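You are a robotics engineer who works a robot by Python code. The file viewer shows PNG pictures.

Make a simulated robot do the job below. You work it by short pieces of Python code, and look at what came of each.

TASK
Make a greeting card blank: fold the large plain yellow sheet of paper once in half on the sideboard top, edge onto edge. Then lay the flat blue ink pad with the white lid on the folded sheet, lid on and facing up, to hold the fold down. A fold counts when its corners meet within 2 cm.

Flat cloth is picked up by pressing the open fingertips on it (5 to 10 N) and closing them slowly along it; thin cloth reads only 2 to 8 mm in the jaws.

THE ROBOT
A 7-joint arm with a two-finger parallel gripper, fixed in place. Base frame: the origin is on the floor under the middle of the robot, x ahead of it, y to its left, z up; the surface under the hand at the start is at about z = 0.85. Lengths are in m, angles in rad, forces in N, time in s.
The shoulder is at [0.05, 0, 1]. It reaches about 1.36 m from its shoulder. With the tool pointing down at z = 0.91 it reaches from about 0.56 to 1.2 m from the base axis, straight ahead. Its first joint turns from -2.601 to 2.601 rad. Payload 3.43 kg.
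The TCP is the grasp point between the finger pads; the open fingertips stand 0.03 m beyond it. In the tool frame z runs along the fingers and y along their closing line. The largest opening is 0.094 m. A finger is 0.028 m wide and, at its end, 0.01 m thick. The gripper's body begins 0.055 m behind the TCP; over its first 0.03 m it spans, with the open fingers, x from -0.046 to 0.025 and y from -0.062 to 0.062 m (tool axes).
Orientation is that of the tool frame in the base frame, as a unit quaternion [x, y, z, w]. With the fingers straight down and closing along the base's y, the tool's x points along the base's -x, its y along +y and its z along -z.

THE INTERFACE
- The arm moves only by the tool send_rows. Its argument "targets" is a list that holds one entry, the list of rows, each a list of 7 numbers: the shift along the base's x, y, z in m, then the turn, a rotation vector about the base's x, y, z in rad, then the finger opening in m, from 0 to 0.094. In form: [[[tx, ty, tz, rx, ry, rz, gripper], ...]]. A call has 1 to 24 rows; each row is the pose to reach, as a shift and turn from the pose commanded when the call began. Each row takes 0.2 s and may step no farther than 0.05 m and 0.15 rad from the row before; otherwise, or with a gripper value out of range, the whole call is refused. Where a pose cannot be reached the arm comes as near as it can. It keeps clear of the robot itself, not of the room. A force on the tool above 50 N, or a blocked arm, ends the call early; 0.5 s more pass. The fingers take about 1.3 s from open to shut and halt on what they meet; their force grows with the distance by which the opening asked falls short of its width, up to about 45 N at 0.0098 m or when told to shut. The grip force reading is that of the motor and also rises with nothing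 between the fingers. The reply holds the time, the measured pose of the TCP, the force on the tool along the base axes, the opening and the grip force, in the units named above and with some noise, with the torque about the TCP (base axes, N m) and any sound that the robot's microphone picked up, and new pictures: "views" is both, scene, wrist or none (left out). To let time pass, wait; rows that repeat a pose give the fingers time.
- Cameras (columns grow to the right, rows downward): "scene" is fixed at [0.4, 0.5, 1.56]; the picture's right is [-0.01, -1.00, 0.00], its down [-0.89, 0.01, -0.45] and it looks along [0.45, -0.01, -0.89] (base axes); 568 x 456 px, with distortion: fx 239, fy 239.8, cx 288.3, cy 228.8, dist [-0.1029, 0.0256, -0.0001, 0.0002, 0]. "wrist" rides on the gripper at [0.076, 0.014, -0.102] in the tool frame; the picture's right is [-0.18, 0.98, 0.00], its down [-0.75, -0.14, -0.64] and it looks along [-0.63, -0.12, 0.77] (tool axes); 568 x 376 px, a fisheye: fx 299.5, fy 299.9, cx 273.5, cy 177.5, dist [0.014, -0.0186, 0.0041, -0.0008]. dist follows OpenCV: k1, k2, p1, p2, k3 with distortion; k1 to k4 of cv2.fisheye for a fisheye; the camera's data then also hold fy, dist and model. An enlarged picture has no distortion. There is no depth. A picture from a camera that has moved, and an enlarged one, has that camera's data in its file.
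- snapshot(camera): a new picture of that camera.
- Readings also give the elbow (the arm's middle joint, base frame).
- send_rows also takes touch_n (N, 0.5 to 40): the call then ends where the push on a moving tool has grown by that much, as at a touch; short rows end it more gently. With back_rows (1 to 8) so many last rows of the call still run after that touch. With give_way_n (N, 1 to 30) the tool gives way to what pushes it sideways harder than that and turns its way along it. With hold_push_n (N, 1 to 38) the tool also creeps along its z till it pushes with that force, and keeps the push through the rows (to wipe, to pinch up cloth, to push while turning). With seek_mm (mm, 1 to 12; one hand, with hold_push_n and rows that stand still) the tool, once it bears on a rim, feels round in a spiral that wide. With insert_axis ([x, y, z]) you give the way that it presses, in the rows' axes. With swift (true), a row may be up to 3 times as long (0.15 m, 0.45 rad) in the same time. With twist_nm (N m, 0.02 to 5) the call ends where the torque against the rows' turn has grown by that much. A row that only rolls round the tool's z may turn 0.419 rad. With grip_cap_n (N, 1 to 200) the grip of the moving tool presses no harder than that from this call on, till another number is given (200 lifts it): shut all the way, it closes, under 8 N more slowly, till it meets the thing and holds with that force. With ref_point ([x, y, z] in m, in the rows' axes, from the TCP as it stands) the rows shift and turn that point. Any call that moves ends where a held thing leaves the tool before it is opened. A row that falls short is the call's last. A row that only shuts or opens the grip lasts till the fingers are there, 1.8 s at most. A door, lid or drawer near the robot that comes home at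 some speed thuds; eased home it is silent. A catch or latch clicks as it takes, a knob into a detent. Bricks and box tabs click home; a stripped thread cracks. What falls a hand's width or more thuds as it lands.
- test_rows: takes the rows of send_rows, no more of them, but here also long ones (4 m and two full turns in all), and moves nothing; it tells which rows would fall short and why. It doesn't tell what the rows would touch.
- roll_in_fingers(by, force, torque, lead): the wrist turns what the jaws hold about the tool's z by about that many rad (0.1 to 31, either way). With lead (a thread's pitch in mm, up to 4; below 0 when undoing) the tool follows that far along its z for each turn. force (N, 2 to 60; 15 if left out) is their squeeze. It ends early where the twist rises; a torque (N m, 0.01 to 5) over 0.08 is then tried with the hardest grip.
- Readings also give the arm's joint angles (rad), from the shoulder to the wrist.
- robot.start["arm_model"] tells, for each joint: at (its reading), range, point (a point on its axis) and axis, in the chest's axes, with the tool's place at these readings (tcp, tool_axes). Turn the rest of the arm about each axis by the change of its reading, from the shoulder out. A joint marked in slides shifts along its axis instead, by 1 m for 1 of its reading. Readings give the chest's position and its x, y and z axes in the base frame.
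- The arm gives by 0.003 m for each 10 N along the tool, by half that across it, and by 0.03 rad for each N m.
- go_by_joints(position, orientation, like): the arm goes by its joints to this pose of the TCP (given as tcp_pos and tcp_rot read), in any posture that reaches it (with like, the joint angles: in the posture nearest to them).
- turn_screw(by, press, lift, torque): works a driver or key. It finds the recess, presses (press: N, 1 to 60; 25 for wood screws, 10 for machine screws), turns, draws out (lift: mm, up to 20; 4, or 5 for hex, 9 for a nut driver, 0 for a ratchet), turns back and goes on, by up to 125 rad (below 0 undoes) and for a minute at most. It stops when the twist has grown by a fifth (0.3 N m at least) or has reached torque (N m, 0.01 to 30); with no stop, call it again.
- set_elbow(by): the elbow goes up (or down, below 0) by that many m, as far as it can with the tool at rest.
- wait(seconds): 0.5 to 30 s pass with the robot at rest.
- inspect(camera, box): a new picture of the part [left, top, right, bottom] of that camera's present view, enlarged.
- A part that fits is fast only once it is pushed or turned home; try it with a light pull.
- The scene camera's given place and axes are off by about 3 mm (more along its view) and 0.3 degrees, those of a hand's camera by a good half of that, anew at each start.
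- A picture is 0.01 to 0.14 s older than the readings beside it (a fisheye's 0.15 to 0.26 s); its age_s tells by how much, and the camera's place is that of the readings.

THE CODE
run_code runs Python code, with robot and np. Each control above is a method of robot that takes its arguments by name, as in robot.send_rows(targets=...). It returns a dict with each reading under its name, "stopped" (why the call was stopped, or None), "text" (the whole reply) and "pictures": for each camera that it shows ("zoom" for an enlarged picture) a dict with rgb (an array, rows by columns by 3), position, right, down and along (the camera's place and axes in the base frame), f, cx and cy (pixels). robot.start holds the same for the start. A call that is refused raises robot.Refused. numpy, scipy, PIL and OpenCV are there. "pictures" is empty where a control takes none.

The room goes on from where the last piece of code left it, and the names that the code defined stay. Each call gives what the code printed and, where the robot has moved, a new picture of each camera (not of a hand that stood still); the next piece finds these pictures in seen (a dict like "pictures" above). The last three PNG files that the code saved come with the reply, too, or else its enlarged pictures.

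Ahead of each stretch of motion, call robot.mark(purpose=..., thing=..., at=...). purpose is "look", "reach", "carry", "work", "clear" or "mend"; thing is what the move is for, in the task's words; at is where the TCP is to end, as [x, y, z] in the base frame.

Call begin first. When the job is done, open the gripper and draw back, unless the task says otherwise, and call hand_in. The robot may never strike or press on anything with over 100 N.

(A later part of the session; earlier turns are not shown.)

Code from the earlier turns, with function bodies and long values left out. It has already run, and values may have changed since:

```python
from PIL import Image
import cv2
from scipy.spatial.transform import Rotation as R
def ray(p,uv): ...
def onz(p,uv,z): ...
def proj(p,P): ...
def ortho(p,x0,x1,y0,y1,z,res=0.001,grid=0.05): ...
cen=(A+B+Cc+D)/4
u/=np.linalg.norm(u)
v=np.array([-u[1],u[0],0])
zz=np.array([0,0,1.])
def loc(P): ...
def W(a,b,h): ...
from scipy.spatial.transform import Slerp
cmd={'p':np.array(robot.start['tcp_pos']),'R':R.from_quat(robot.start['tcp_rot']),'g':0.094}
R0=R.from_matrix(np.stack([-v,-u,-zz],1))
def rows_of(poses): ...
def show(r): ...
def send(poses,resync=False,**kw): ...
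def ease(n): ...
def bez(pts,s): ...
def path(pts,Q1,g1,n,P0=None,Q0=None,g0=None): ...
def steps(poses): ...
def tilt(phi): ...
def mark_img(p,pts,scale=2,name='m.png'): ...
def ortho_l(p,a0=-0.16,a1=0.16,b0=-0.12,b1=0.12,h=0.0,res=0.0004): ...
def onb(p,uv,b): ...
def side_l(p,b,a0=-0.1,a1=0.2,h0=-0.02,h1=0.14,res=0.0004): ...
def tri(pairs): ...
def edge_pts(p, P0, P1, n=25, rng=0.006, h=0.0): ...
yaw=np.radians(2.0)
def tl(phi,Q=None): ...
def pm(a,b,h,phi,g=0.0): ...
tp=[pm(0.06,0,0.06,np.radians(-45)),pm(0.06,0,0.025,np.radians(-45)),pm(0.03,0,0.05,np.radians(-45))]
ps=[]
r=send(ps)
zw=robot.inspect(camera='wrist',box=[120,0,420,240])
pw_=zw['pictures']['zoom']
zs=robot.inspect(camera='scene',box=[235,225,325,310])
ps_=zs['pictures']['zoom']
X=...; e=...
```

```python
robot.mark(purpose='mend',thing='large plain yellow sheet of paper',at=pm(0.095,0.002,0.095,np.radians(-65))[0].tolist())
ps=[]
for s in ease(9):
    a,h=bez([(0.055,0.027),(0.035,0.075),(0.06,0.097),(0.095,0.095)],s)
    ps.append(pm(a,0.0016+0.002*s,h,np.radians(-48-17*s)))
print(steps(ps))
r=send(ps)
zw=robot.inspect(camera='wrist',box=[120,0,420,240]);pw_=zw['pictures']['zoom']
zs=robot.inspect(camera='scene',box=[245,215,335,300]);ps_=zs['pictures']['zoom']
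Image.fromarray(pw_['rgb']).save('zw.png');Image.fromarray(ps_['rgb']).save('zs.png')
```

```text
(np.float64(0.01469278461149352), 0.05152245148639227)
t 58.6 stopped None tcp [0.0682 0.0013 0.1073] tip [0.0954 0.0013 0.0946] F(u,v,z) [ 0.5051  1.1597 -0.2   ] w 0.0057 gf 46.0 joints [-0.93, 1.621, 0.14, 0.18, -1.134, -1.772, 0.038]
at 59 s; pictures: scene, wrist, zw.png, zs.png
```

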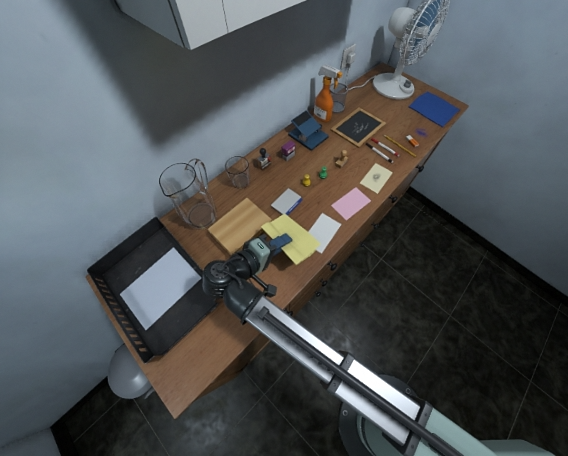

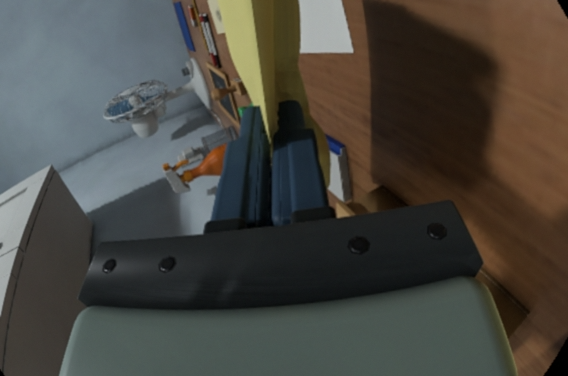

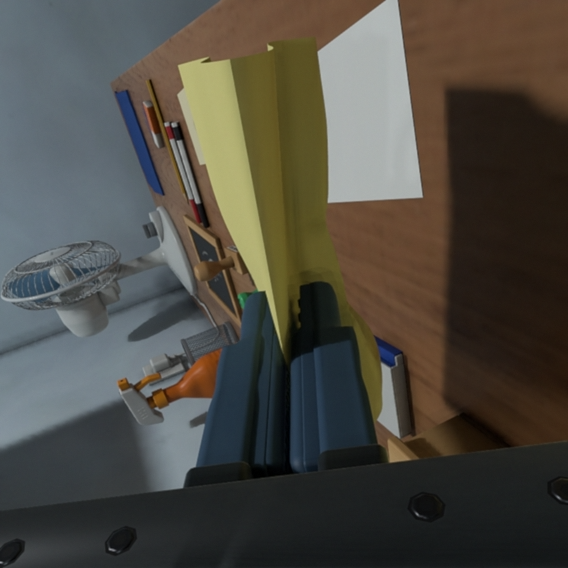

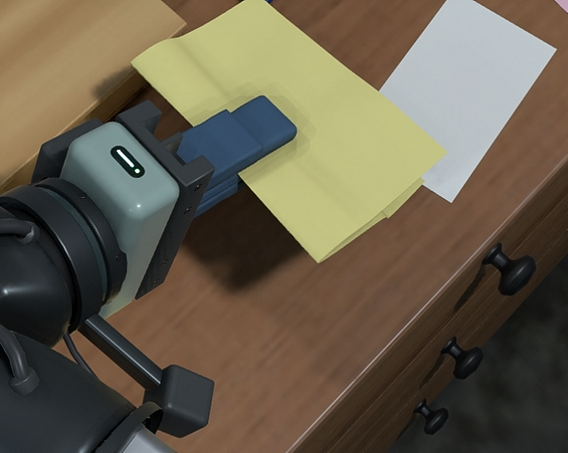

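```python
pts={}
for nm,a_,b_ in (('spine front',[318,263],[230,58]),('lower corner',[424,180],[316,38]),('upper corner',[447,152],[178,66]),('lower kink',[388,217],[268,44])):
    X,e=tri([(ps_,a_),(pw_,b_)]);pts[nm]=X;print(nm,loc(X),np.round(e,1))
print(np.linalg.norm(pts['upper corner']-pts['spine front']),np.linalg.norm(pts['lower corner']-pts['spine front']))
for nm,b_ in (('spine front',[230,58]),('lower corner',[316,38]),('upper corner',[178,66])):
    print(nm,'ray',loc(pw_['position']),loc(cen+ray(pw_,b_)))
zs2=robot.inspect(camera='scene',box=[280,232,325,272])
```

```text
spine front [[ 0.0579 -0.0733  0.1069]] [ 3.2 11.9]
lower corner [[ 0.1509 -0.0677  0.0436]] [1.8 3.7]
upper corner [[ 0.1535 -0.0722  0.0935]] [3.4 6.8]
lower kink [[ 0.1098 -0.0733  0.0782]] [ 4.1 10.4]
0.0965284363083398 0.11261075985617243
spine front ray [[-0.0321 -0.0743  0.1371]] [[ 0.9488  0.0265 -0.3147]]
lower corner ray [[-0.0321 -0.0743  0.1371]] [[ 0.8897  0.0275 -0.4558]]
upper corner ray [[-0.0321 -0.0743  0.1371]] [[ 0.9738  0.0201 -0.2264]]
at 63 s; pictures: 069_zoom.png
```

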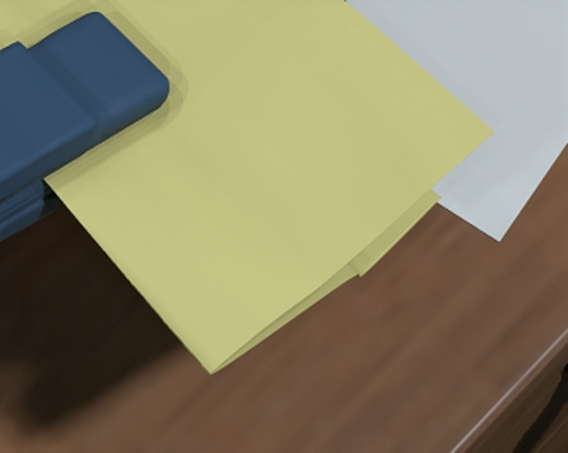

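```python
zs3=robot.inspect(camera='scene',box=[255,208,300,248])
zw3=robot.inspect(camera='wrist',box=[205,0,305,60])
zw4=robot.inspect(camera='wrist',box=[225,80,325,180])
```

```text
at 67 s; pictures: 070_zoom.png, 071_zoom.png, 072_zoom.png
```

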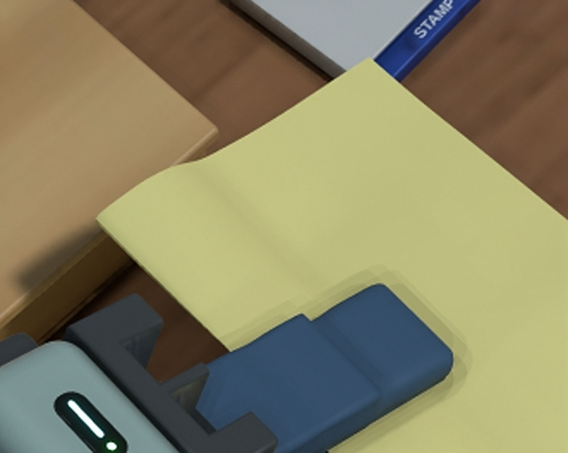

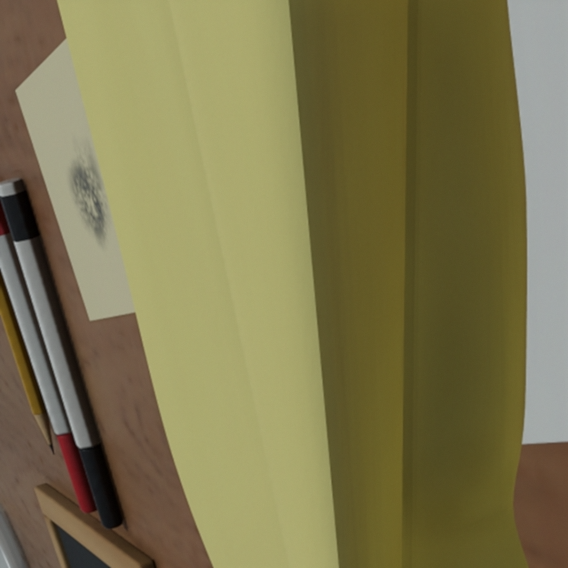

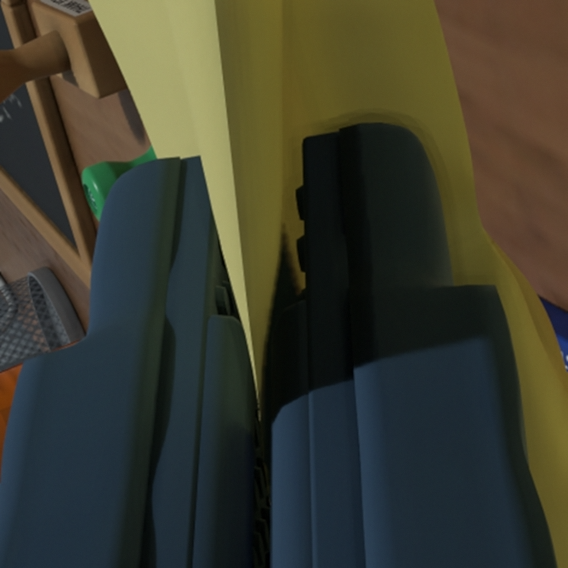

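```python
robot.mark(purpose='work',thing='large plain yellow sheet of paper',at=pm(0.045,0.004,0.028,np.radians(-53))[0].tolist())
ps=[]
for s in ease(10):
    a,h=bez([(0.095,0.095),(0.085,0.055),(0.065,0.04),(0.045,0.028)],s)
    ps.append(pm(a,0.0036+0.002*s,h,np.radians(-65+12*s**3)))
print(steps(ps))
r=send(ps)
zw=robot.inspect(camera='wrist',box=[120,0,420,240]);pw_=zw['pictures']['zoom']
zs=robot.inspect(camera='scene',box=[235,225,325,310]);ps_=zs['pictures']['zoom']
Image.fromarray(pw_['rgb']).save('zw.png');Image.fromarray(ps_['rgb']).save('zs.png')
```

```text
(np.float64(0.013000509424097827), 0.05019165231820658)
t 69.3 stopped None tcp [0.0197 0.0036 0.0452] tip [0.0437 0.0035 0.0272] F(u,v,z) [-0.3568  0.0519 -0.4   ] w 0.0057 gf 44.2 joints [-0.96, 1.59, 0.143, 0.183, -0.918, -1.765, 0.122]
at 70 s; pictures: scene, wrist, zw.png, zs.png
```

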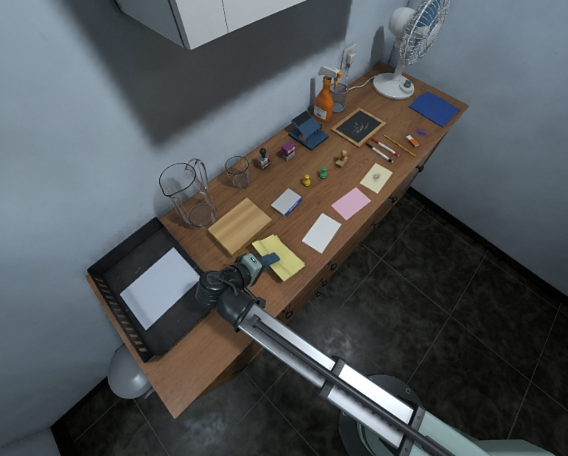

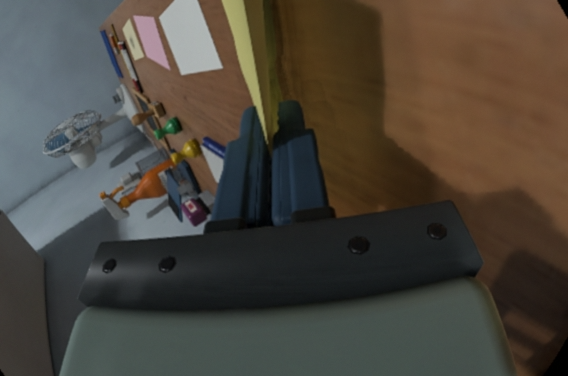

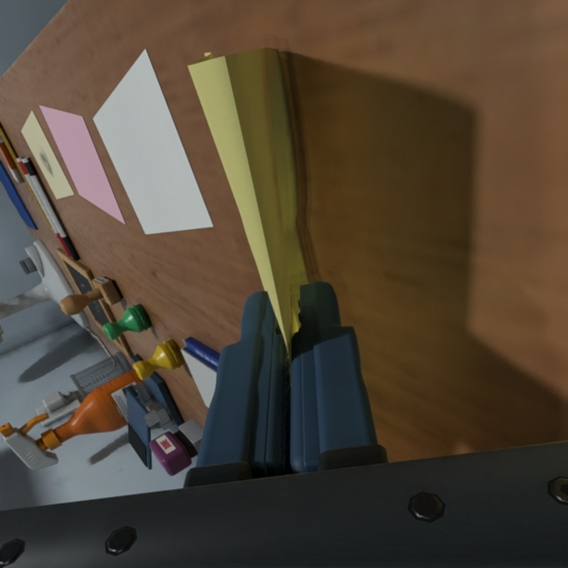

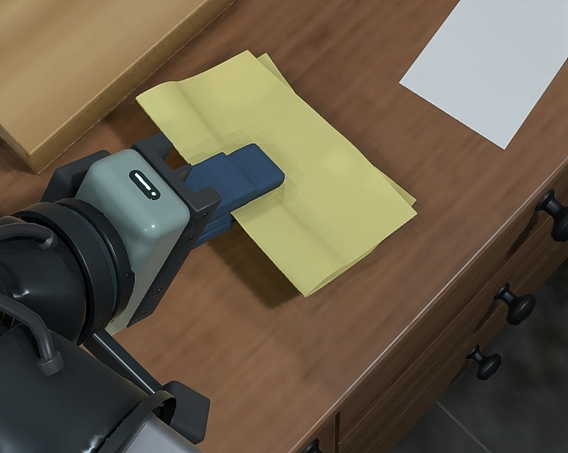

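```python
def pl(a,b,h,phi,g):
    # pose from the lower fingertip's inner edge
    f=abs(phi);return pm(a+g/2*np.cos(f),b,h+g/2*np.sin(f),phi,g)
robot.mark(purpose='clear',thing='large plain yellow sheet of paper',at=pl(-0.02,0.0056,0.018,np.radians(-40),0.06)[0].tolist())
ps=[]
gs=[0.012,0.022,0.032,0.042,0.052,0.06,0.06,0.06]
gm=[0.006,0.012,0.022,0.032,0.042,0.052,0.06,0.06]   # where the fingers really are, a row late
for i,(g,g_) in enumerate(zip(gs,gm)):
    s=(i+1)/len(gs)
    P,Q,_=pl(0.043-0.012*s,0.0056,0.026-0.008*s,np.radians(-53+7*s),g_)
    ps.append((P,Q,g))
print(steps(ps))
r=send(ps)
zw=robot.inspect(camera='wrist',box=[120,0,420,240]);pw_=zw['pictures']['zoom']
zs=robot.inspect(camera='scene',box=[235,225,325,310]);ps_=zs['pictures']['zoom']
Image.fromarray(pw_['rgb']).save('zw.png');Image.fromarray(ps_['rgb']).save('zs.png')
```

```text
(np.float64(0.0037565851380275835), 0.01527163095495047)
t 72.0 stopped None tcp [0.0284 0.0036 0.0586] tip [0.05   0.0036 0.0378] F(u,v,z) [0.0519 0.3568 0.8   ] w 0.0601 gf 0.1 joints [-0.932, 1.63, 0.14, 0.18, -0.803, -1.756, 0.096]
at 72 s; pictures: scene, wrist, zw.png, zs.png
```

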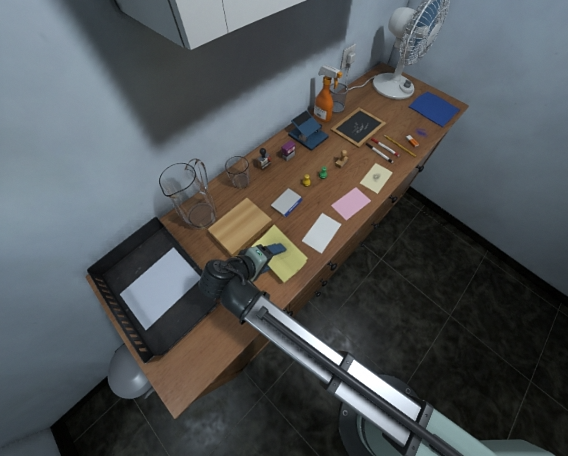

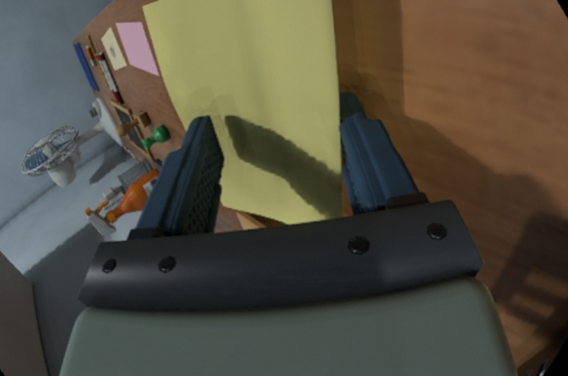

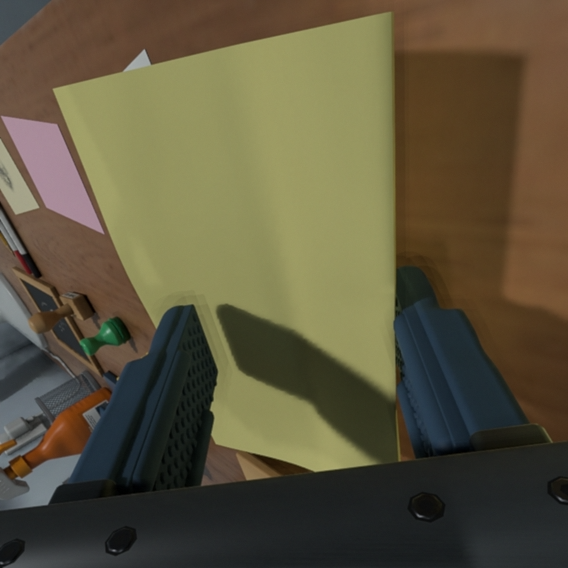

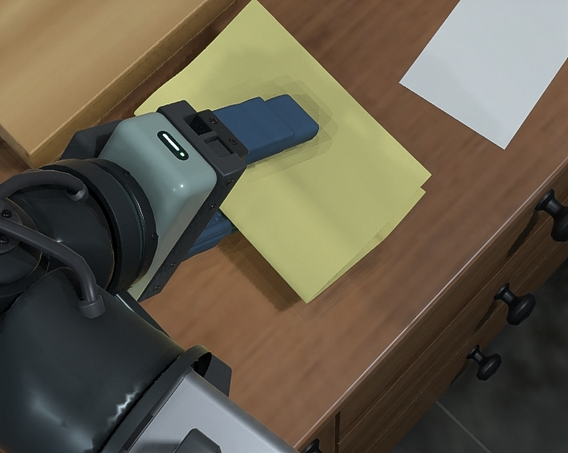

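```python
ps=[]
for i,s in enumerate(ease(10)):
    g=min(0.094,0.06+0.0085*(i+1));g_=min(0.094,0.06+0.0085*i)
    P,Q,_=pl(0.031-0.061*s,0.0056,0.018-0.002*s,np.radians(-46+12*min(1,1.6*s)),g_)
    ps.append((P,Q,g))
print(steps(ps))
r=send(ps)
zw=robot.inspect(camera='wrist',box=[120,0,420,240]);pw_=zw['pictures']['zoom']
zs=robot.inspect(camera='scene',box=[235,225,325,310]);ps_=zs['pictures']['zoom']
Image.fromarray(pw_['rgb']).save('zw.png');Image.fromarray(ps_['rgb']).save('zs.png')
```

```text
(np.float64(0.008507000610428576), 0.051776294366012464)
t 74.4 stopped None tcp [-0.0107  0.0048  0.0666] tip [0.006  0.0048 0.0417] F(u,v,z) [-0.4536  0.5425  0.4   ] w 0.0944 gf 0.0 joints [-0.939, 1.67, 0.143, 0.182, -0.592, -1.768, 0.115]
at 74 s; pictures: scene, wrist, zw.png, zs.png
```

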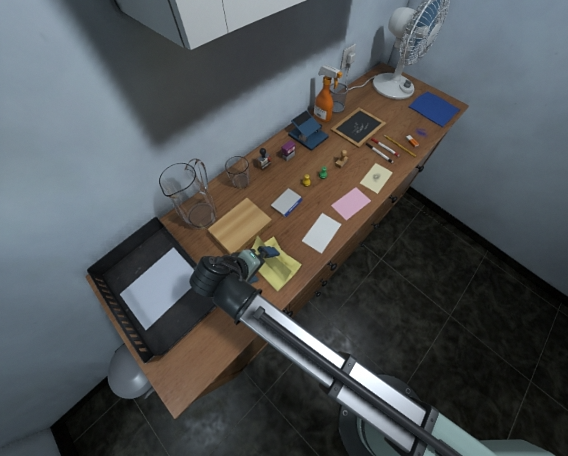

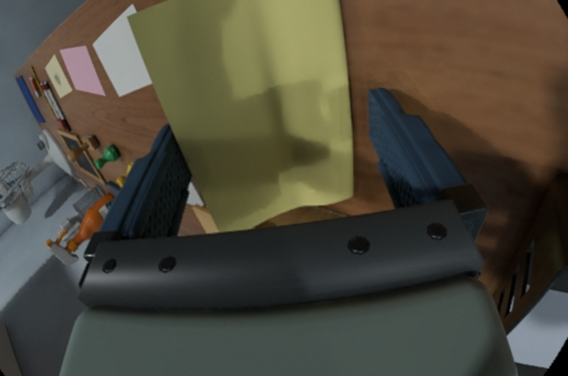

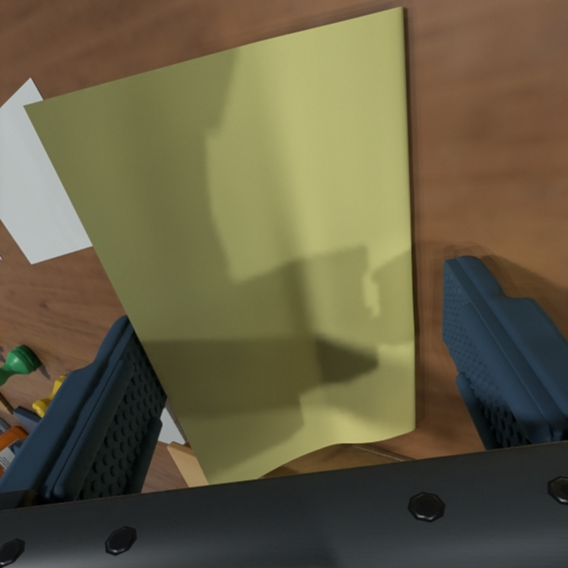

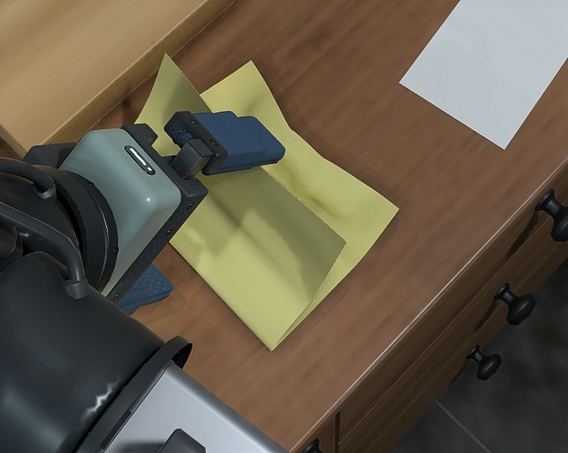

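```python
for nm,a_,b_ in (('spine front',[272,350],[403,8]),('upper front corner',[346,242],[24,105])):
    X,e=tri([(ps_,a_),(pw_,b_)]);pts[nm]=X;print(nm,loc(X),np.round(e,1))
print(np.linalg.norm(pts['upper front corner']-pts['spine front']))
print('on table: spine front, lower front, lower back, lower mid',loc(onz(ps_,[[272,350],[399,209],[251,60],[292,130]],0.852)))
print('spine back',loc(onz(pw_,[[415,429],[403,8]],0.853)))
for h in (0.06,0.07,0.08,0.09): print(h,loc(onz(ps_,[[346,242],[165,52],[258,166]],0.85+h)))
Q=R.from_quat(r['tcp_rot']);P=np.array(r['tcp_pos'])
for nm,t in (('upper tip',[0,-0.047,0.03]),('upper base',[0,-0.047,-0.055]),('lower tip',[0,0.047,0.03])): print(nm,loc(P+Q.apply(t)))
zs2=robot.inspect(camera='scene',box=[250,230,305,292])
```

```text
spine front [[-0.0111 -0.07   -0.0138]] [1.8 4.8]
upper front corner [[ 0.0437 -0.0704  0.0759]] [3.1 8.5]
0.10506141794206932
on table: spine front, lower front, lower back, lower mid [[-0.0133 -0.0738  0.002 ]
 [ 0.0955 -0.0631  0.002 ]
 [ 0.0949  0.068   0.002 ]
 [ 0.0825  0.0162  0.002 ]]
spine back [[-0.0191  0.0791  0.003 ]
 [-0.0178 -0.0694  0.003 ]]
0.06 [[ 0.0468 -0.0687  0.06  ]
 [ 0.0469  0.0827  0.06  ]
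 [ 0.0406 -0.005   0.06  ]]
0.07 [[ 0.0447 -0.0708  0.07  ]
 [ 0.0448  0.0783  0.07  ]
 [ 0.0386 -0.008   0.07  ]]
0.08 [[ 0.0426 -0.0729  0.08  ]
 [ 0.0427  0.0739  0.08  ]
 [ 0.0366 -0.0111  0.08  ]]
0.09 [[ 0.0405 -0.075   0.09  ]
 [ 0.0406  0.0695  0.09  ]
 [ 0.0345 -0.0142  0.09  ]]
upper tip [[0.045  0.0048 0.0679]]
upper base [[-0.0024  0.0047  0.1385]]
lower tip [[-0.033   0.0048  0.0155]]
at 74 s; pictures: 085_zoom.png
```

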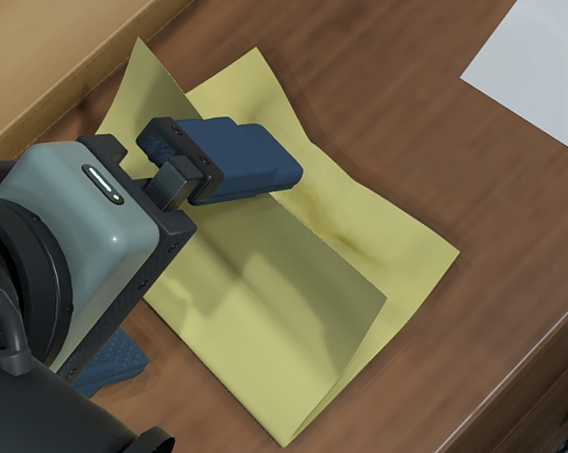

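```python
import os,glob
print(sorted(os.listdir('.')))
def enh(im,s1=2,s2=10,gain=14):
    g=im[...,1].astype(np.float32);l=np.log(g+8)
    d=cv2.GaussianBlur(l,(0,0),s1)-cv2.GaussianBlur(l,(0,0),s2)
    return np.clip(128+d*255*gain,0,255).astype(np.uint8)
ims=[]
for f in ('034_zoom.png','064_zoom.png','019_zoom.png','056_zoom.png'):
    if os.path.exists(f): ims.append(cv2.resize(enh(np.array(Image.open(f).convert('RGB')),1.5,5,20),(568,568)))
Image.fromarray(np.vstack([np.hstack(ims[:2]),np.hstack(ims[2:4])])).save('enh.png')
```

```text
['.link', '.mark', '.new', '.shown', 'm.png', 'now.json', 'ortho.png', 'orthow.png', 'os.png', 'ow.png', 'pics', 'printed.txt', 'side.png', 'zs.png', 'zw.png']
Traceback (most recent call last):
  File "code37", line 10, in <module>
    Image.fromarray(np.vstack([np.hstack(ims[:2]),np.hstack(ims[2:4])])).save('enh.png')
                               ~~~~~~~~~^^^^^^^^^
ValueError: need at least one array to concatenate
at 74 s; pictures: none, as the robot has not moved
```

```python
fs=sorted(glob.glob('pics/*zoom.png'));print(fs)
ims=[]
for f in ('034_zoom.png','064_zoom.png','019_zoom.png','056_zoom.png'):
    ims.append(cv2.resize(enh(np.array(Image.open('pics/'+f).convert('RGB')),1.5,5,20),(568,568)))
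Image.fromarray(np.vstack([np.hstack(ims[:2]),np.hstack(ims[2:4])])).save('enh.png')
```

```text
['pics/002_zoom.png', 'pics/003_zoom.png', 'pics/004_zoom.png', 'pics/005_zoom.png', 'pics/006_zoom.png', 'pics/007_zoom.png', 'pics/008_zoom.png', 'pics/014_zoom.png', 'pics/019_zoom.png', 'pics/020_zoom.png', 'pics/023_zoom.png', 'pics/024_zoom.png', 'pics/027_zoom.png', 'pics/028_zoom.png', 'pics/029_zoom.png', 'pics/030_zoom.png', 'pics/034_zoom.png', 'pics/035_zoom.png', 'pics/038_zoom.png', 'pics/039_zoom.png', 'pics/042_zoom.png', 'pics/045_zoom.png', 'pics/046_zoom.png', 'pics/048_zoom.png', 'pics/049_zoom.png', 'pics/052_zoom.png', 'pics/053_zoom.png', 'pics/056_zoom.png', 'pics/057_zoom.png', 'pics/060_zoom.png', 'pics/061_zoom.png', 'pics/063_zoom.png', 'pics/064_zoom.png', 'pics/066_zoom.png', 'pics/067_zoom.png', 'pics/069_zoom.png', 'pics/070_zoom.png', 'pics/071_zoom.png', 'pics/072_zoom.png', 'pics/074_zoom.png', 'pics/075_zoom.png', 'pics/078_zoom.png', 'pics/079_zoom.png', 'pics/082_zoom.png', 'pics/083_zoom.png', 'pics/085_zoom.png']
at 74 s; pictures: enh.png
```

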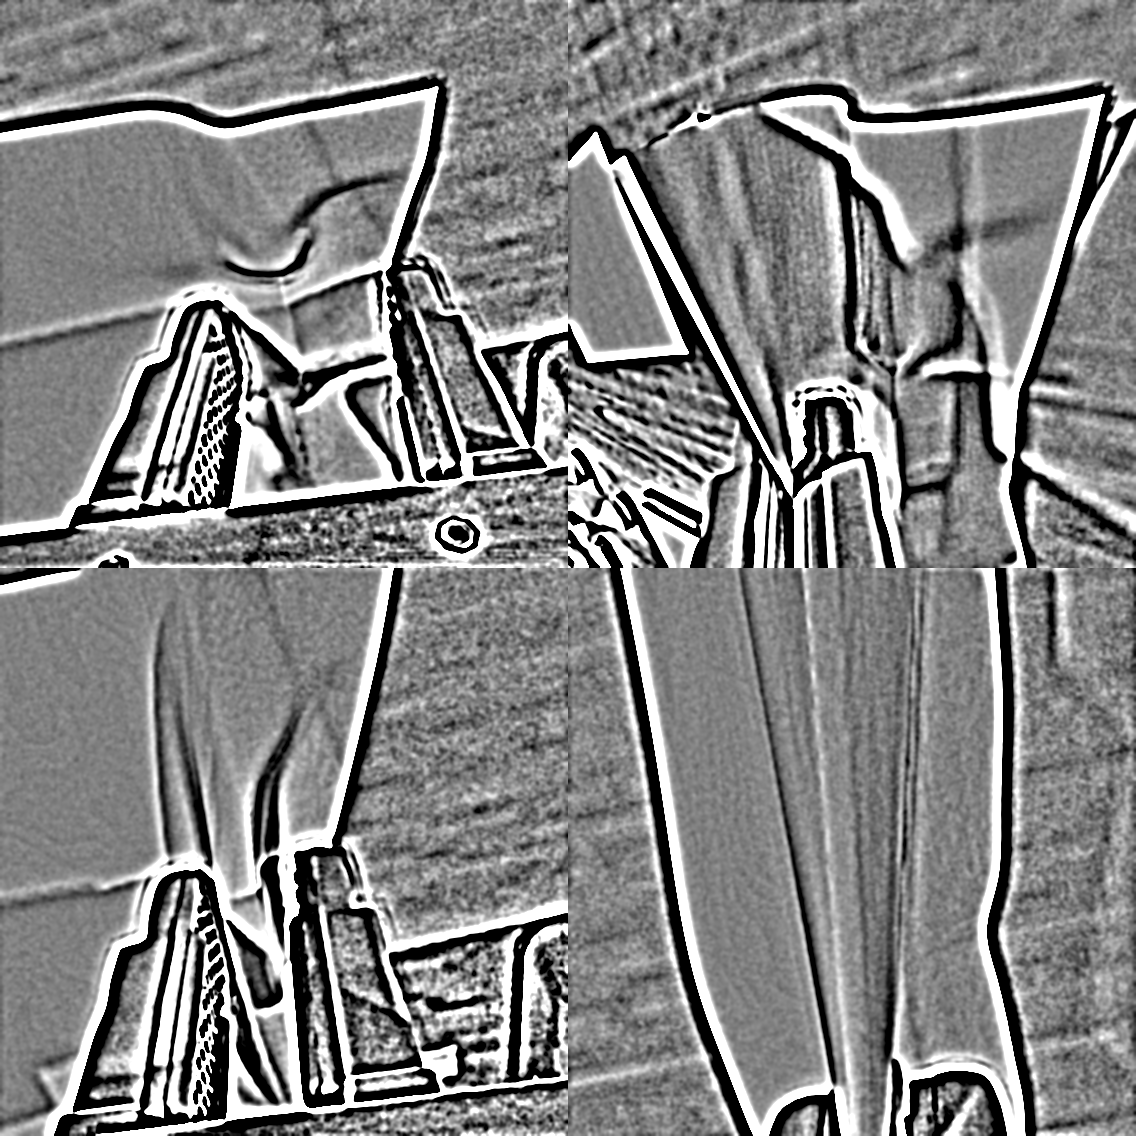

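```python
P0=cmd['p'].copy()
robot.mark(purpose='clear',thing='large plain yellow sheet of paper',at=(P0+0.05*zz+0.01*u).tolist())
ps=path([P0+0.012*u+0.012*zz,P0+0.01*u+0.05*zz],cmd['R'],0.094,7)
r=send(ps)
zw=robot.inspect(camera='wrist',box=[120,0,420,240]);pw_=zw['pictures']['zoom']
zs=robot.inspect(camera='scene',box=[235,225,325,310]);ps_=zs['pictures']['zoom']
Image.fromarray(pw_['rgb']).save('zw.png');Image.fromarray(ps_['rgb']).save('zs.png')
```

```text
t 76.1 stopped None tcp [0.001  0.0036 0.1184] tip [0.0177 0.0036 0.0935] F(u,v,z) [ 0.1043 -0.6318  0.4   ] w 0.0944 gf 0.0 joints [-0.927, 1.733, 0.145, 0.183, -0.599, -1.812, 0.07]
at 76 s; pictures: scene, wrist, zw.png, zs.png
```

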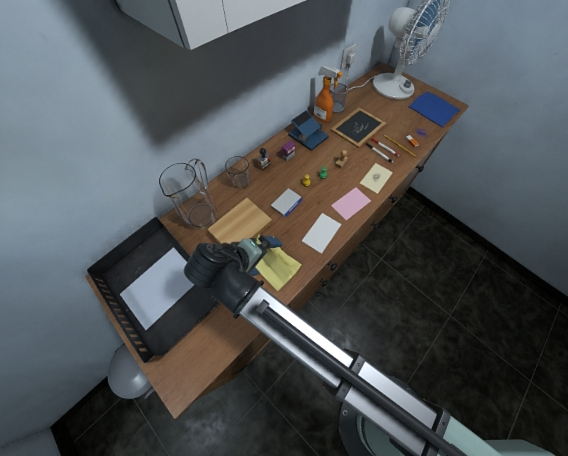

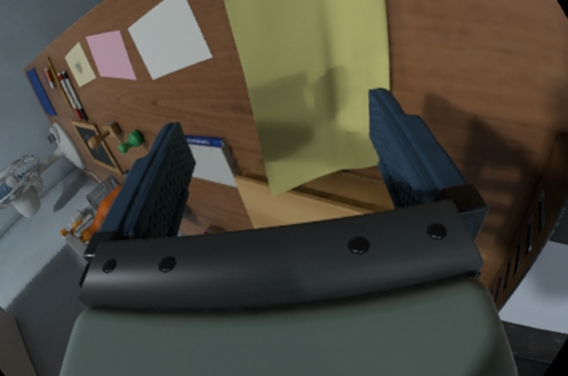

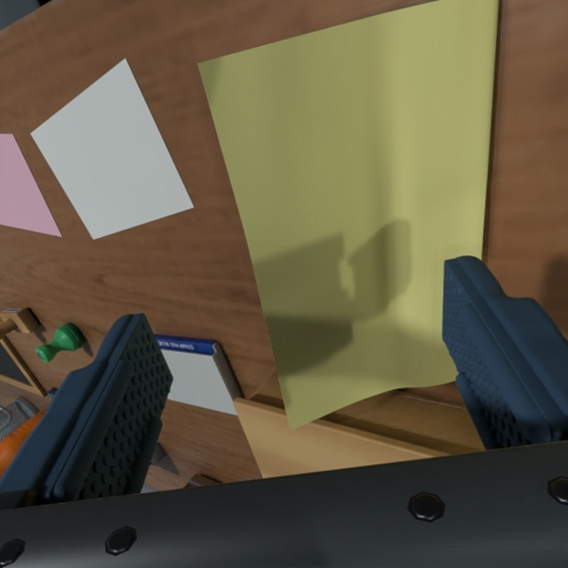

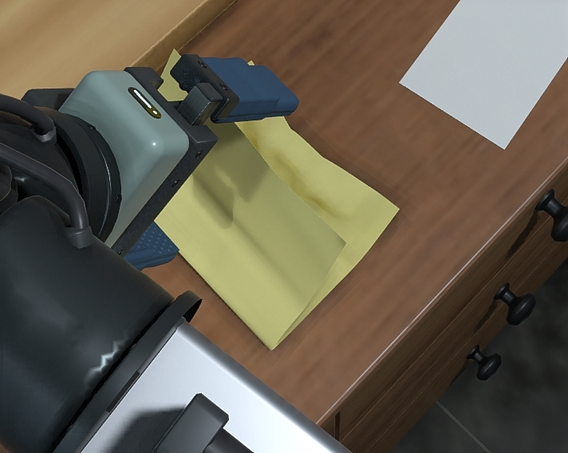

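```python
from scipy import ndimage as ndi
from PIL import ImageDraw
def trace(im,p0,p1,rng=25,n=300):
    f=im[...,1].astype(np.float32)/(im[...,0].astype(np.float32)+5)*0+im[...,1].astype(np.float32)
    f=cv2.GaussianBlur(f,(0,0),1.0)
    p0=np.array(p0,float);p1=np.array(p1,float);d=(p1-p0)/np.linalg.norm(p1-p0);nn=np.array([-d[1],d[0]]);out=[]
    for t in np.linspace(0,1,n):
        c=p0+(p1-p0)*t;ss=np.arange(-rng,rng,0.1);Q=c+ss[:,None]*nn
        val=ndi.map_coordinates(f,[Q[:,1],Q[:,0]],order=3,mode='nearest',prefilter=False)
        g=np.abs(np.gradient(val));k=np.argmax(g);lo,hi=max(k-15,0),k+16;wv=g[lo:hi]**2
        out.append(c+nn*(ss[lo:hi]@wv/wv.sum()))
    return np.array(out)
def plot(curves,name):
    H=260;img=Image.new('RGB',(1000,H*len(curves)),'white');dr=ImageDraw.Draw(img)
    for i,(x,y,lab) in enumerate(curves):
        lo,hi=np.percentile(y,1)-2,np.percentile(y,99)+2
        for gx in range(0,int(x.max()),10):
            X=20+gx/x.max()*960;dr.line([X,i*H,X,i*H+H-15],fill=(220,220,220));dr.text((X,i*H+H-14),str(gx),fill='black')
        dr.line([(20+a/x.max()*960,i*H+H-20-(b-lo)/(hi-lo)*(H-30)) for a,b in zip(x,y)],fill='blue');dr.text((30,i*H+2),lab+' %.0f..%.0f'%(lo,hi),fill='red')
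    img.save(name)
def ang(E,mmpp,sg=3):
    E=ndi.gaussian_filter1d(E,sg,axis=0,mode='nearest');d=np.gradient(E,axis=0);s=np.cumsum(np.hypot(*d.T))*mmpp
    return s[5:-5],np.degrees(np.unwrap(np.arctan2(d[:,1],d[:,0])))[5:-5]
def L(f): return np.array(Image.open('pics/'+f).convert('RGB'))
cs=[]
cs.append((*ang(trace(L('039_zoom.png'),[100,206],[279,406],30),0.50),'left edge, scene'))
cs.append((*ang(trace(L('034_zoom.png'),[2,128],[432,100],22),0.26),'front edge, wrist'))
cs.append((*ang(trace(L('070_zoom.png'),[103,213],[345,75],14),0.27),'flap back edge'))
cs.append((*ang(trace(L('085_zoom.png'),[259,55],[455,250],35),0.40),'lower free edge'))
plot(cs,'pl.png')
```

```text
at 76 s; pictures: pl.png
```

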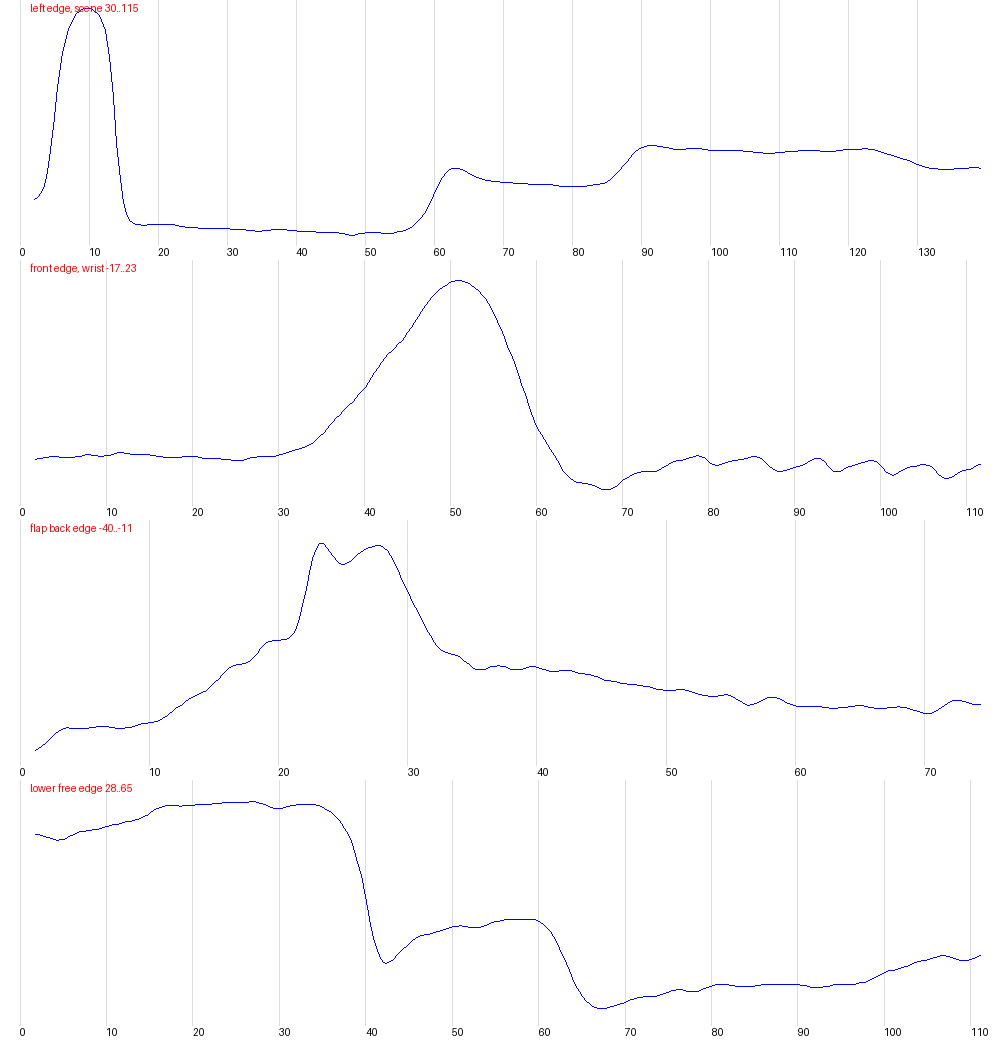

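```python
cmd['p']=np.array(r['tcp_pos'])
Ry=R.from_rotvec(zz*np.radians(-89.5))*R0
print('tool x',loc(cen+Ry.apply([1,0,0])),'tool y',loc(cen+Ry.apply([0,1,0])))
def ln(psi): return R.from_rotvec(v*np.radians(psi))*Ry
def tp_(a,b,h,Q,g): return (W(a,b,h)-Q.apply([0,0,0.03]),Q,g)
Q0=cmd['R'];Q1=ln(10);sl=Slerp([0,1],R.concatenate([Q0,Q1]))
t0=loc(cmd['p']+Q0.apply([0,0,0.03]))[0]
ps=[]
for i,s in enumerate(ease(19)):
    a,b,h=bez([t0,(-0.02,0.002,0.12),(-0.04,0.001,0.085),(-0.026,0.001,0.034)],s)
    ps.append(tp_(a,b,h,sl(min(s,1)),max(0.0,0.094-0.0105*(i+1))))
print(steps(ps))
# clearance of the finger corners from the standing flap
def clear(P,Q,g):
    m=1
    for x in (-0.014,0.014):
        for y in (-g/2-0.01,g/2+0.01):
            a,b,h=loc(P+Q.apply([x,y,0.03]))[0]
            t=np.clip(((a+0.014)*0.6+(h-0.003)*0.8),0,0.097);m=min(m,np.hypot(a+0.014-0.6*t,h-0.003-0.8*t))
    return m
print([round(clear(P,Q,min(0.094,g+0.025)),3) for P,Q,g in ps])
tr=robot.test_rows(targets=[rows_of(ps)]);print(tr['text'])
robot.mark(purpose='reach',thing='large plain yellow sheet of paper',at=ps[-1][0].tolist())
if 'every row' in tr['text']:
    r=send(ps)
    zw=robot.inspect(camera='wrist',box=[60,0,500,260]);pw_=zw['pictures']['zoom']
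    zs=robot.inspect(camera='scene',box=[235,225,325,310]);ps_=zs['pictures']['zoom']
    Image.fromarray(pw_['rgb']).save('zw.png');Image.fromarray(ps_['rgb']).save('zs.png')
```

```text
tool x [[-1.     -0.0087  0.    ]] tool y [[-0.0087  1.      0.    ]]
(np.float64(0.008627222674471954), 0.14071670837643785)
[np.float64(0.049), np.float64(0.049), np.float64(0.046), np.float64(0.043), np.float64(0.042), np.float64(0.041), np.float64(0.041), np.float64(0.043), np.float64(0.045), np.float64(0.045), np.float64(0.042), np.float64(0.039), np.float64(0.035), np.float64(0.03), np.float64(0.026), np.float64(0.022), np.float64(0.018), np.float64(0.016), np.float64(0.016)]
every row is in reach
t 80.4 stopped None tcp [-0.0206  0.0023  0.0612] tip [-0.0258  0.0024  0.0317] F(u,v,z) [-0.9292  0.1632  0.6   ] w 0.0002 gf 34.8 joints [-0.775, 1.705, 0.136, 0.173, 0.175, -1.693, 1.627]
at 80 s; pictures: scene, wrist, zw.png, zs.png
```

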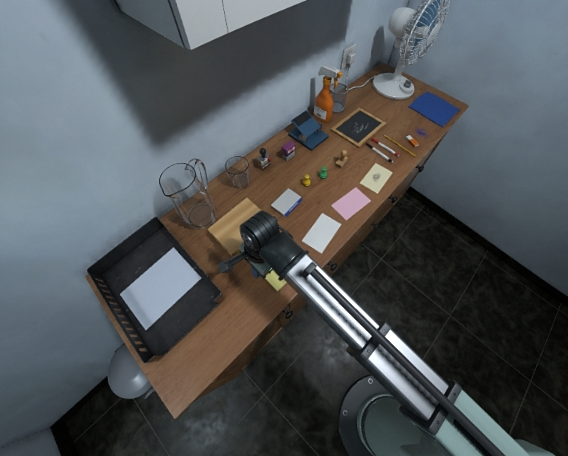

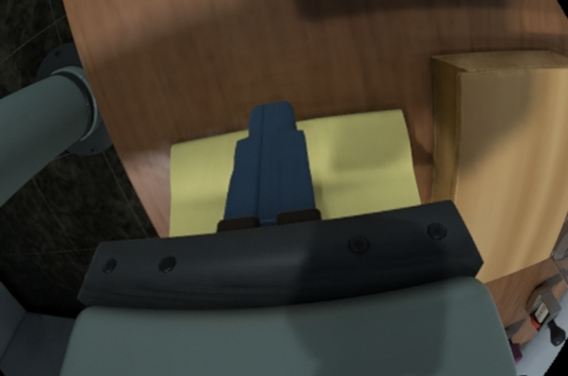

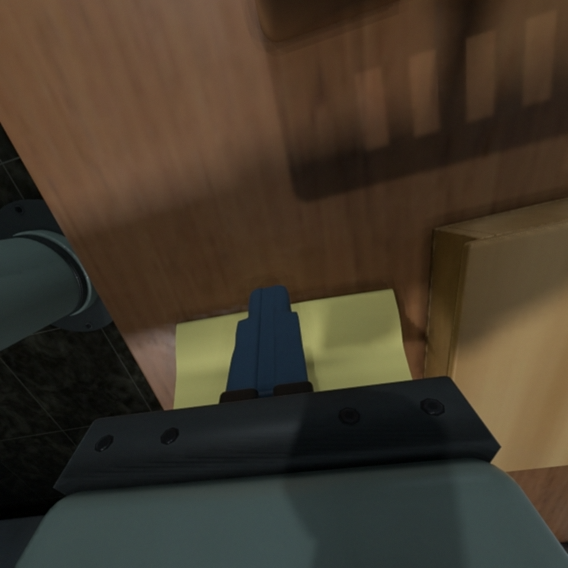

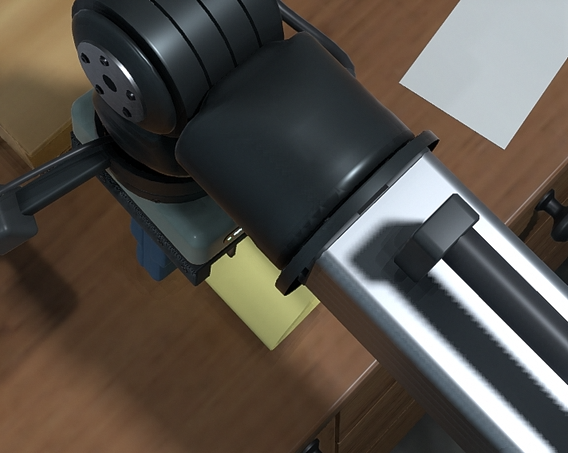

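```python
zw=robot.inspect(camera='wrist',box=[150,60,440,250]);pw_=zw['pictures']['zoom']
Image.fromarray(ortho_l(pw_,a0=-0.08,a1=0.12,b0=-0.11,b1=0.11,h=0.002,res=0.0003)).save('ow.png');Image.fromarray(pw_['rgb']).save('zw.png')
w7=seen['wrist']
print(loc(onz(w7,[[171,145],[402,110],[300,121],[246,130]],0.852)))
print('tip near corners',loc(onz(w7,[[251,107],[294,102]],0.85+0.0317+0.003)))
print(loc(w7['position']))
```

```text
[[-0.0152 -0.0698  0.002 ]
 [-0.0154  0.0812  0.002 ]
 [-0.0166  0.016   0.002 ]
 [-0.0162 -0.0179  0.002 ]]
tip near corners [[-0.0394 -0.0066  0.0347]
 [-0.0384  0.0144  0.0347]]
[[-0.0785  0.0155  0.1754]]
at 80 s; pictures: ow.png, zw.png
```

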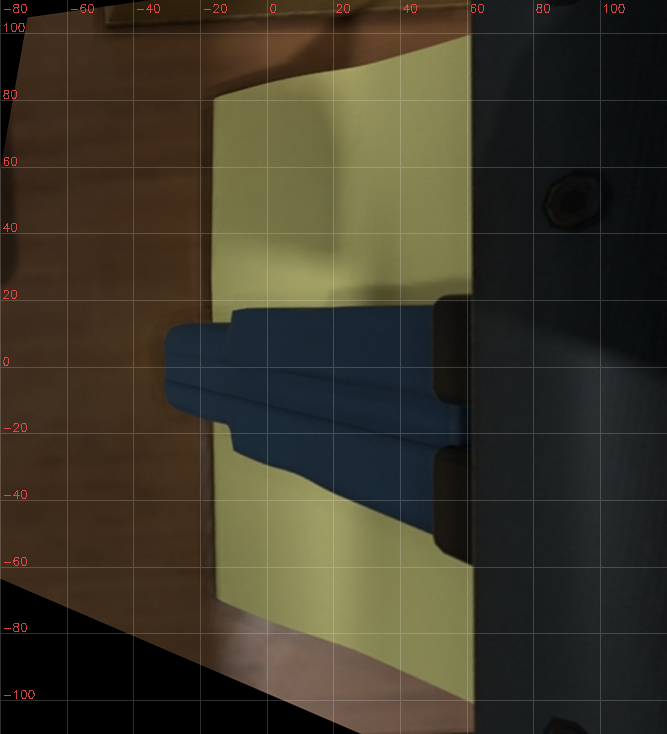

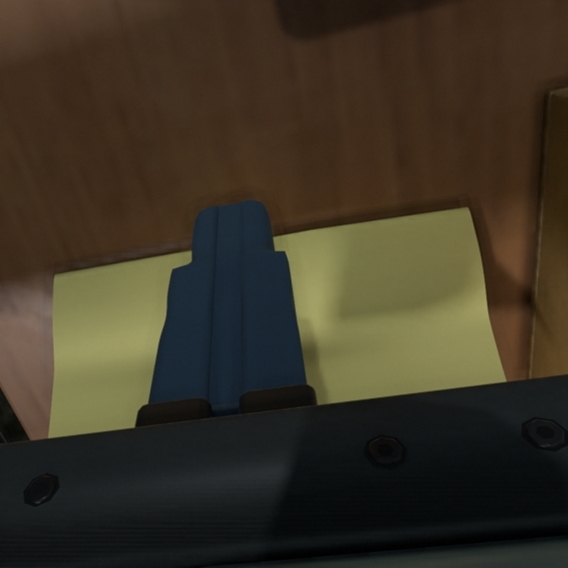

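```python
cmd['p']=np.array(r['tcp_pos'])
def pk(a,h,psi,g=0.0,b=0.004,xk=-0.0115):
    Q=ln(psi);return (W(a,b,h)-Q.apply([xk,0,0.03]),Q,g)
robot.mark(purpose='work',thing='large plain yellow sheet of paper',at=pk(0.013,0.003,0)[0].tolist())
ps=[]
for s in ease(9):
    a,h=bez([(-0.0145,0.0297),(-0.013,0.015),(-0.002,0.0135),(-0.001,0.0048)],s)
    ps.append(pk(a,h,10+20*s,b=0.0024+0.0016*s))
print(steps(ps))
r=send(ps)
ps=[(cmd['p'].copy(),cmd['R'],0.0)]*6
r=send(ps,hold_push_n=15,resync=True)
print(r['text'])
def look(wb=[150,60,440,250],sb=[235,225,325,310]):
    global pw_,ps_
    pw_=robot.inspect(camera='wrist',box=wb)['pictures']['zoom'];ps_=robot.inspect(camera='scene',box=sb)['pictures']['zoom']
    Image.fromarray(ortho_l(pw_,a0=-0.08,a1=0.12,b0=-0.11,b1=0.11,h=0.002,res=0.0004)).save('ow.png');Image.fromarray(pw_['rgb']).save('zw.png');Image.fromarray(ps_['rgb']).save('zs.png')
look([110,40,480,250])
```

```text
(np.float64(0.006163517772697226), 0.060614648807520405)
t 82.4 stopped None tcp [0.0033 0.003  0.0364] tip [-0.0117  0.003   0.0104] F(u,v,z) [0.2824 0.015  0.6   ] w 0.0002 gf 35.0 joints [-0.663, 1.646, 0.136, 0.171, 0.522, -1.67, 1.539]
t 83.9 stopped None tcp [0.0007 0.0022 0.0347] tip [-0.0142  0.0023  0.0086] F(u,v,z) [ 2.6164  0.0677 14.7   ] w 0.0002 gf 34.6 joints [-0.667, 1.642, 0.134, 0.171, 0.52, -1.662, 1.541]
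time_s: 83.9
tcp_pos: [0.6148, 0.5701, 0.8847]
tcp_rot: [0.39, 0.884, 0.107, -0.233]
contact_force: [1.8, -1.9, 14.7]
mean force: [0.84, -1.99, 11.17]
torque: [-0.06, -0.02, -0.01]
width: 0.0002
grip_force: 34.6
joint angles: [-0.667, 1.642, 0.134, 0.171, 0.52, -1.662, 1.541]
elbow: [0.5983, 0.4356, 1.0525]
joints allow a turn about the tool's z of: [1.396, -4.538]
chest position: [0.0003, 0.0002, 1.0003]
chest axes: [[1.0, 0.0, 0.0003], [0.0, 1.0, 0.0004], [-0.0003, -0.0004, 1.0]]
at 84 s; pictures: scene, wrist, ow.png, zw.png, zs.png
```

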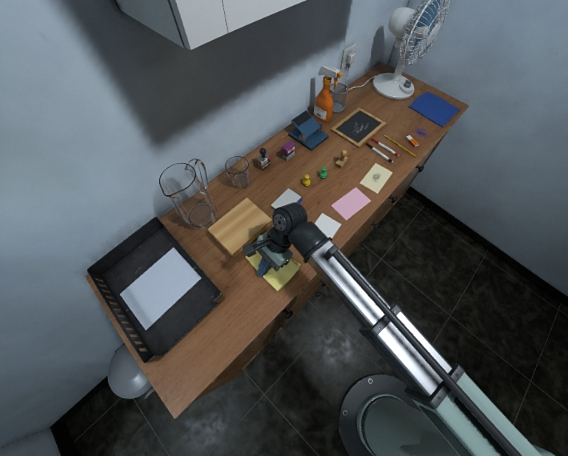

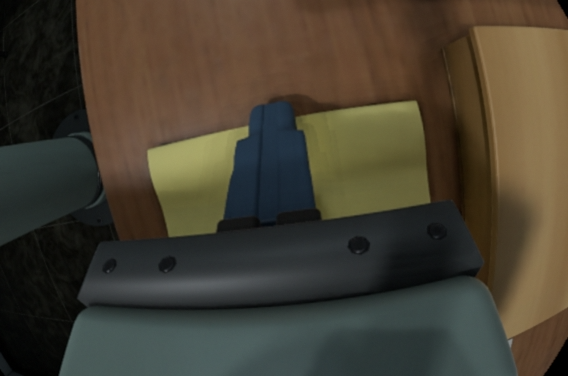

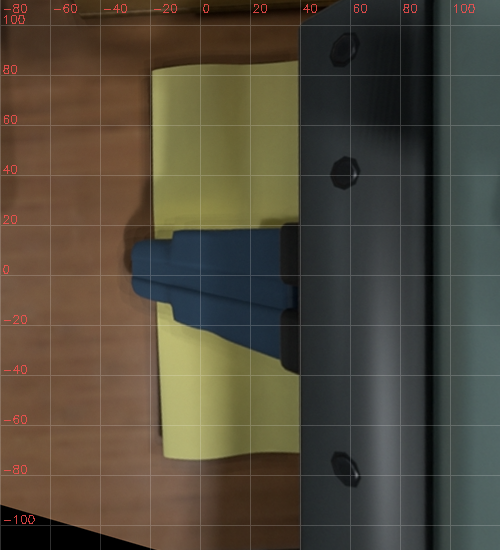

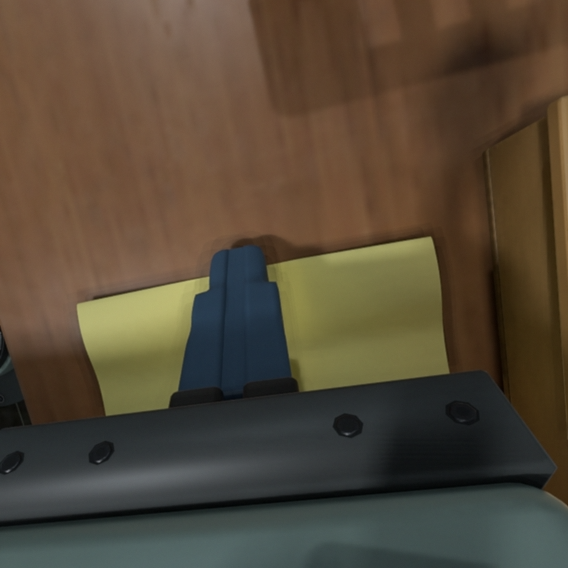

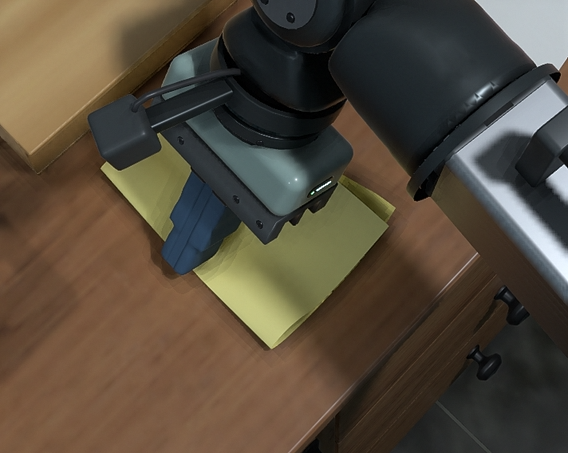

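```python
print('before: lower',loc(onz(ps_,[[396,208]],0.851)),'upper',loc(onz(ps_,[[389,227]],0.858)),'spine',loc(onz(ps_,[[272,349],[100,168]],0.853)))
P0=cmd['p'].copy()
ps=[(P0+0.014*s*u,cmd['R'],0.0) for s in ease(8)]
r=send(ps,hold_push_n=15,resync=True)
print(r['text'])
look([110,40,480,250])
```

```text
before: lower [[ 0.0948 -0.0613  0.001 ]] upper [[ 0.0821 -0.0682  0.008 ]] spine [[-0.013  -0.0736  0.003 ]
 [-0.0176  0.0752  0.003 ]]
t 85.7 stopped None tcp [0.0086 0.0037 0.0341] tip [-0.0067  0.0037  0.0083] F(u,v,z) [-6.6226 -0.6339 22.    ] w 0.0002 gf 35.1 joints [-0.653, 1.639, 0.136, 0.171, 0.538, -1.67, 1.525]
time_s: 85.7
tcp_pos: [0.6212, 0.5652, 0.8841]
tcp_rot: [0.387, 0.883, 0.109, -0.241]
contact_force: [-4.9, 4.5, 22.0]
torque: [0.18, 0.21, 0.01]
width: 0.0002
grip_force: 35.1
joint angles: [-0.653, 1.639, 0.136, 0.171, 0.538, -1.67, 1.525]
elbow: [0.6109, 0.4264, 1.0476]
joints allow a turn about the tool's z of: [1.396, -4.538]
chest position: [-0.0, 0.0002, 1.0003]
chest axes: [[1.0, 0.0, 0.0006], [0.0, 1.0, 0.0003], [-0.0006, -0.0003, 1.0]]
at 86 s; pictures: scene, wrist, ow.png, zw.png, zs.png
```

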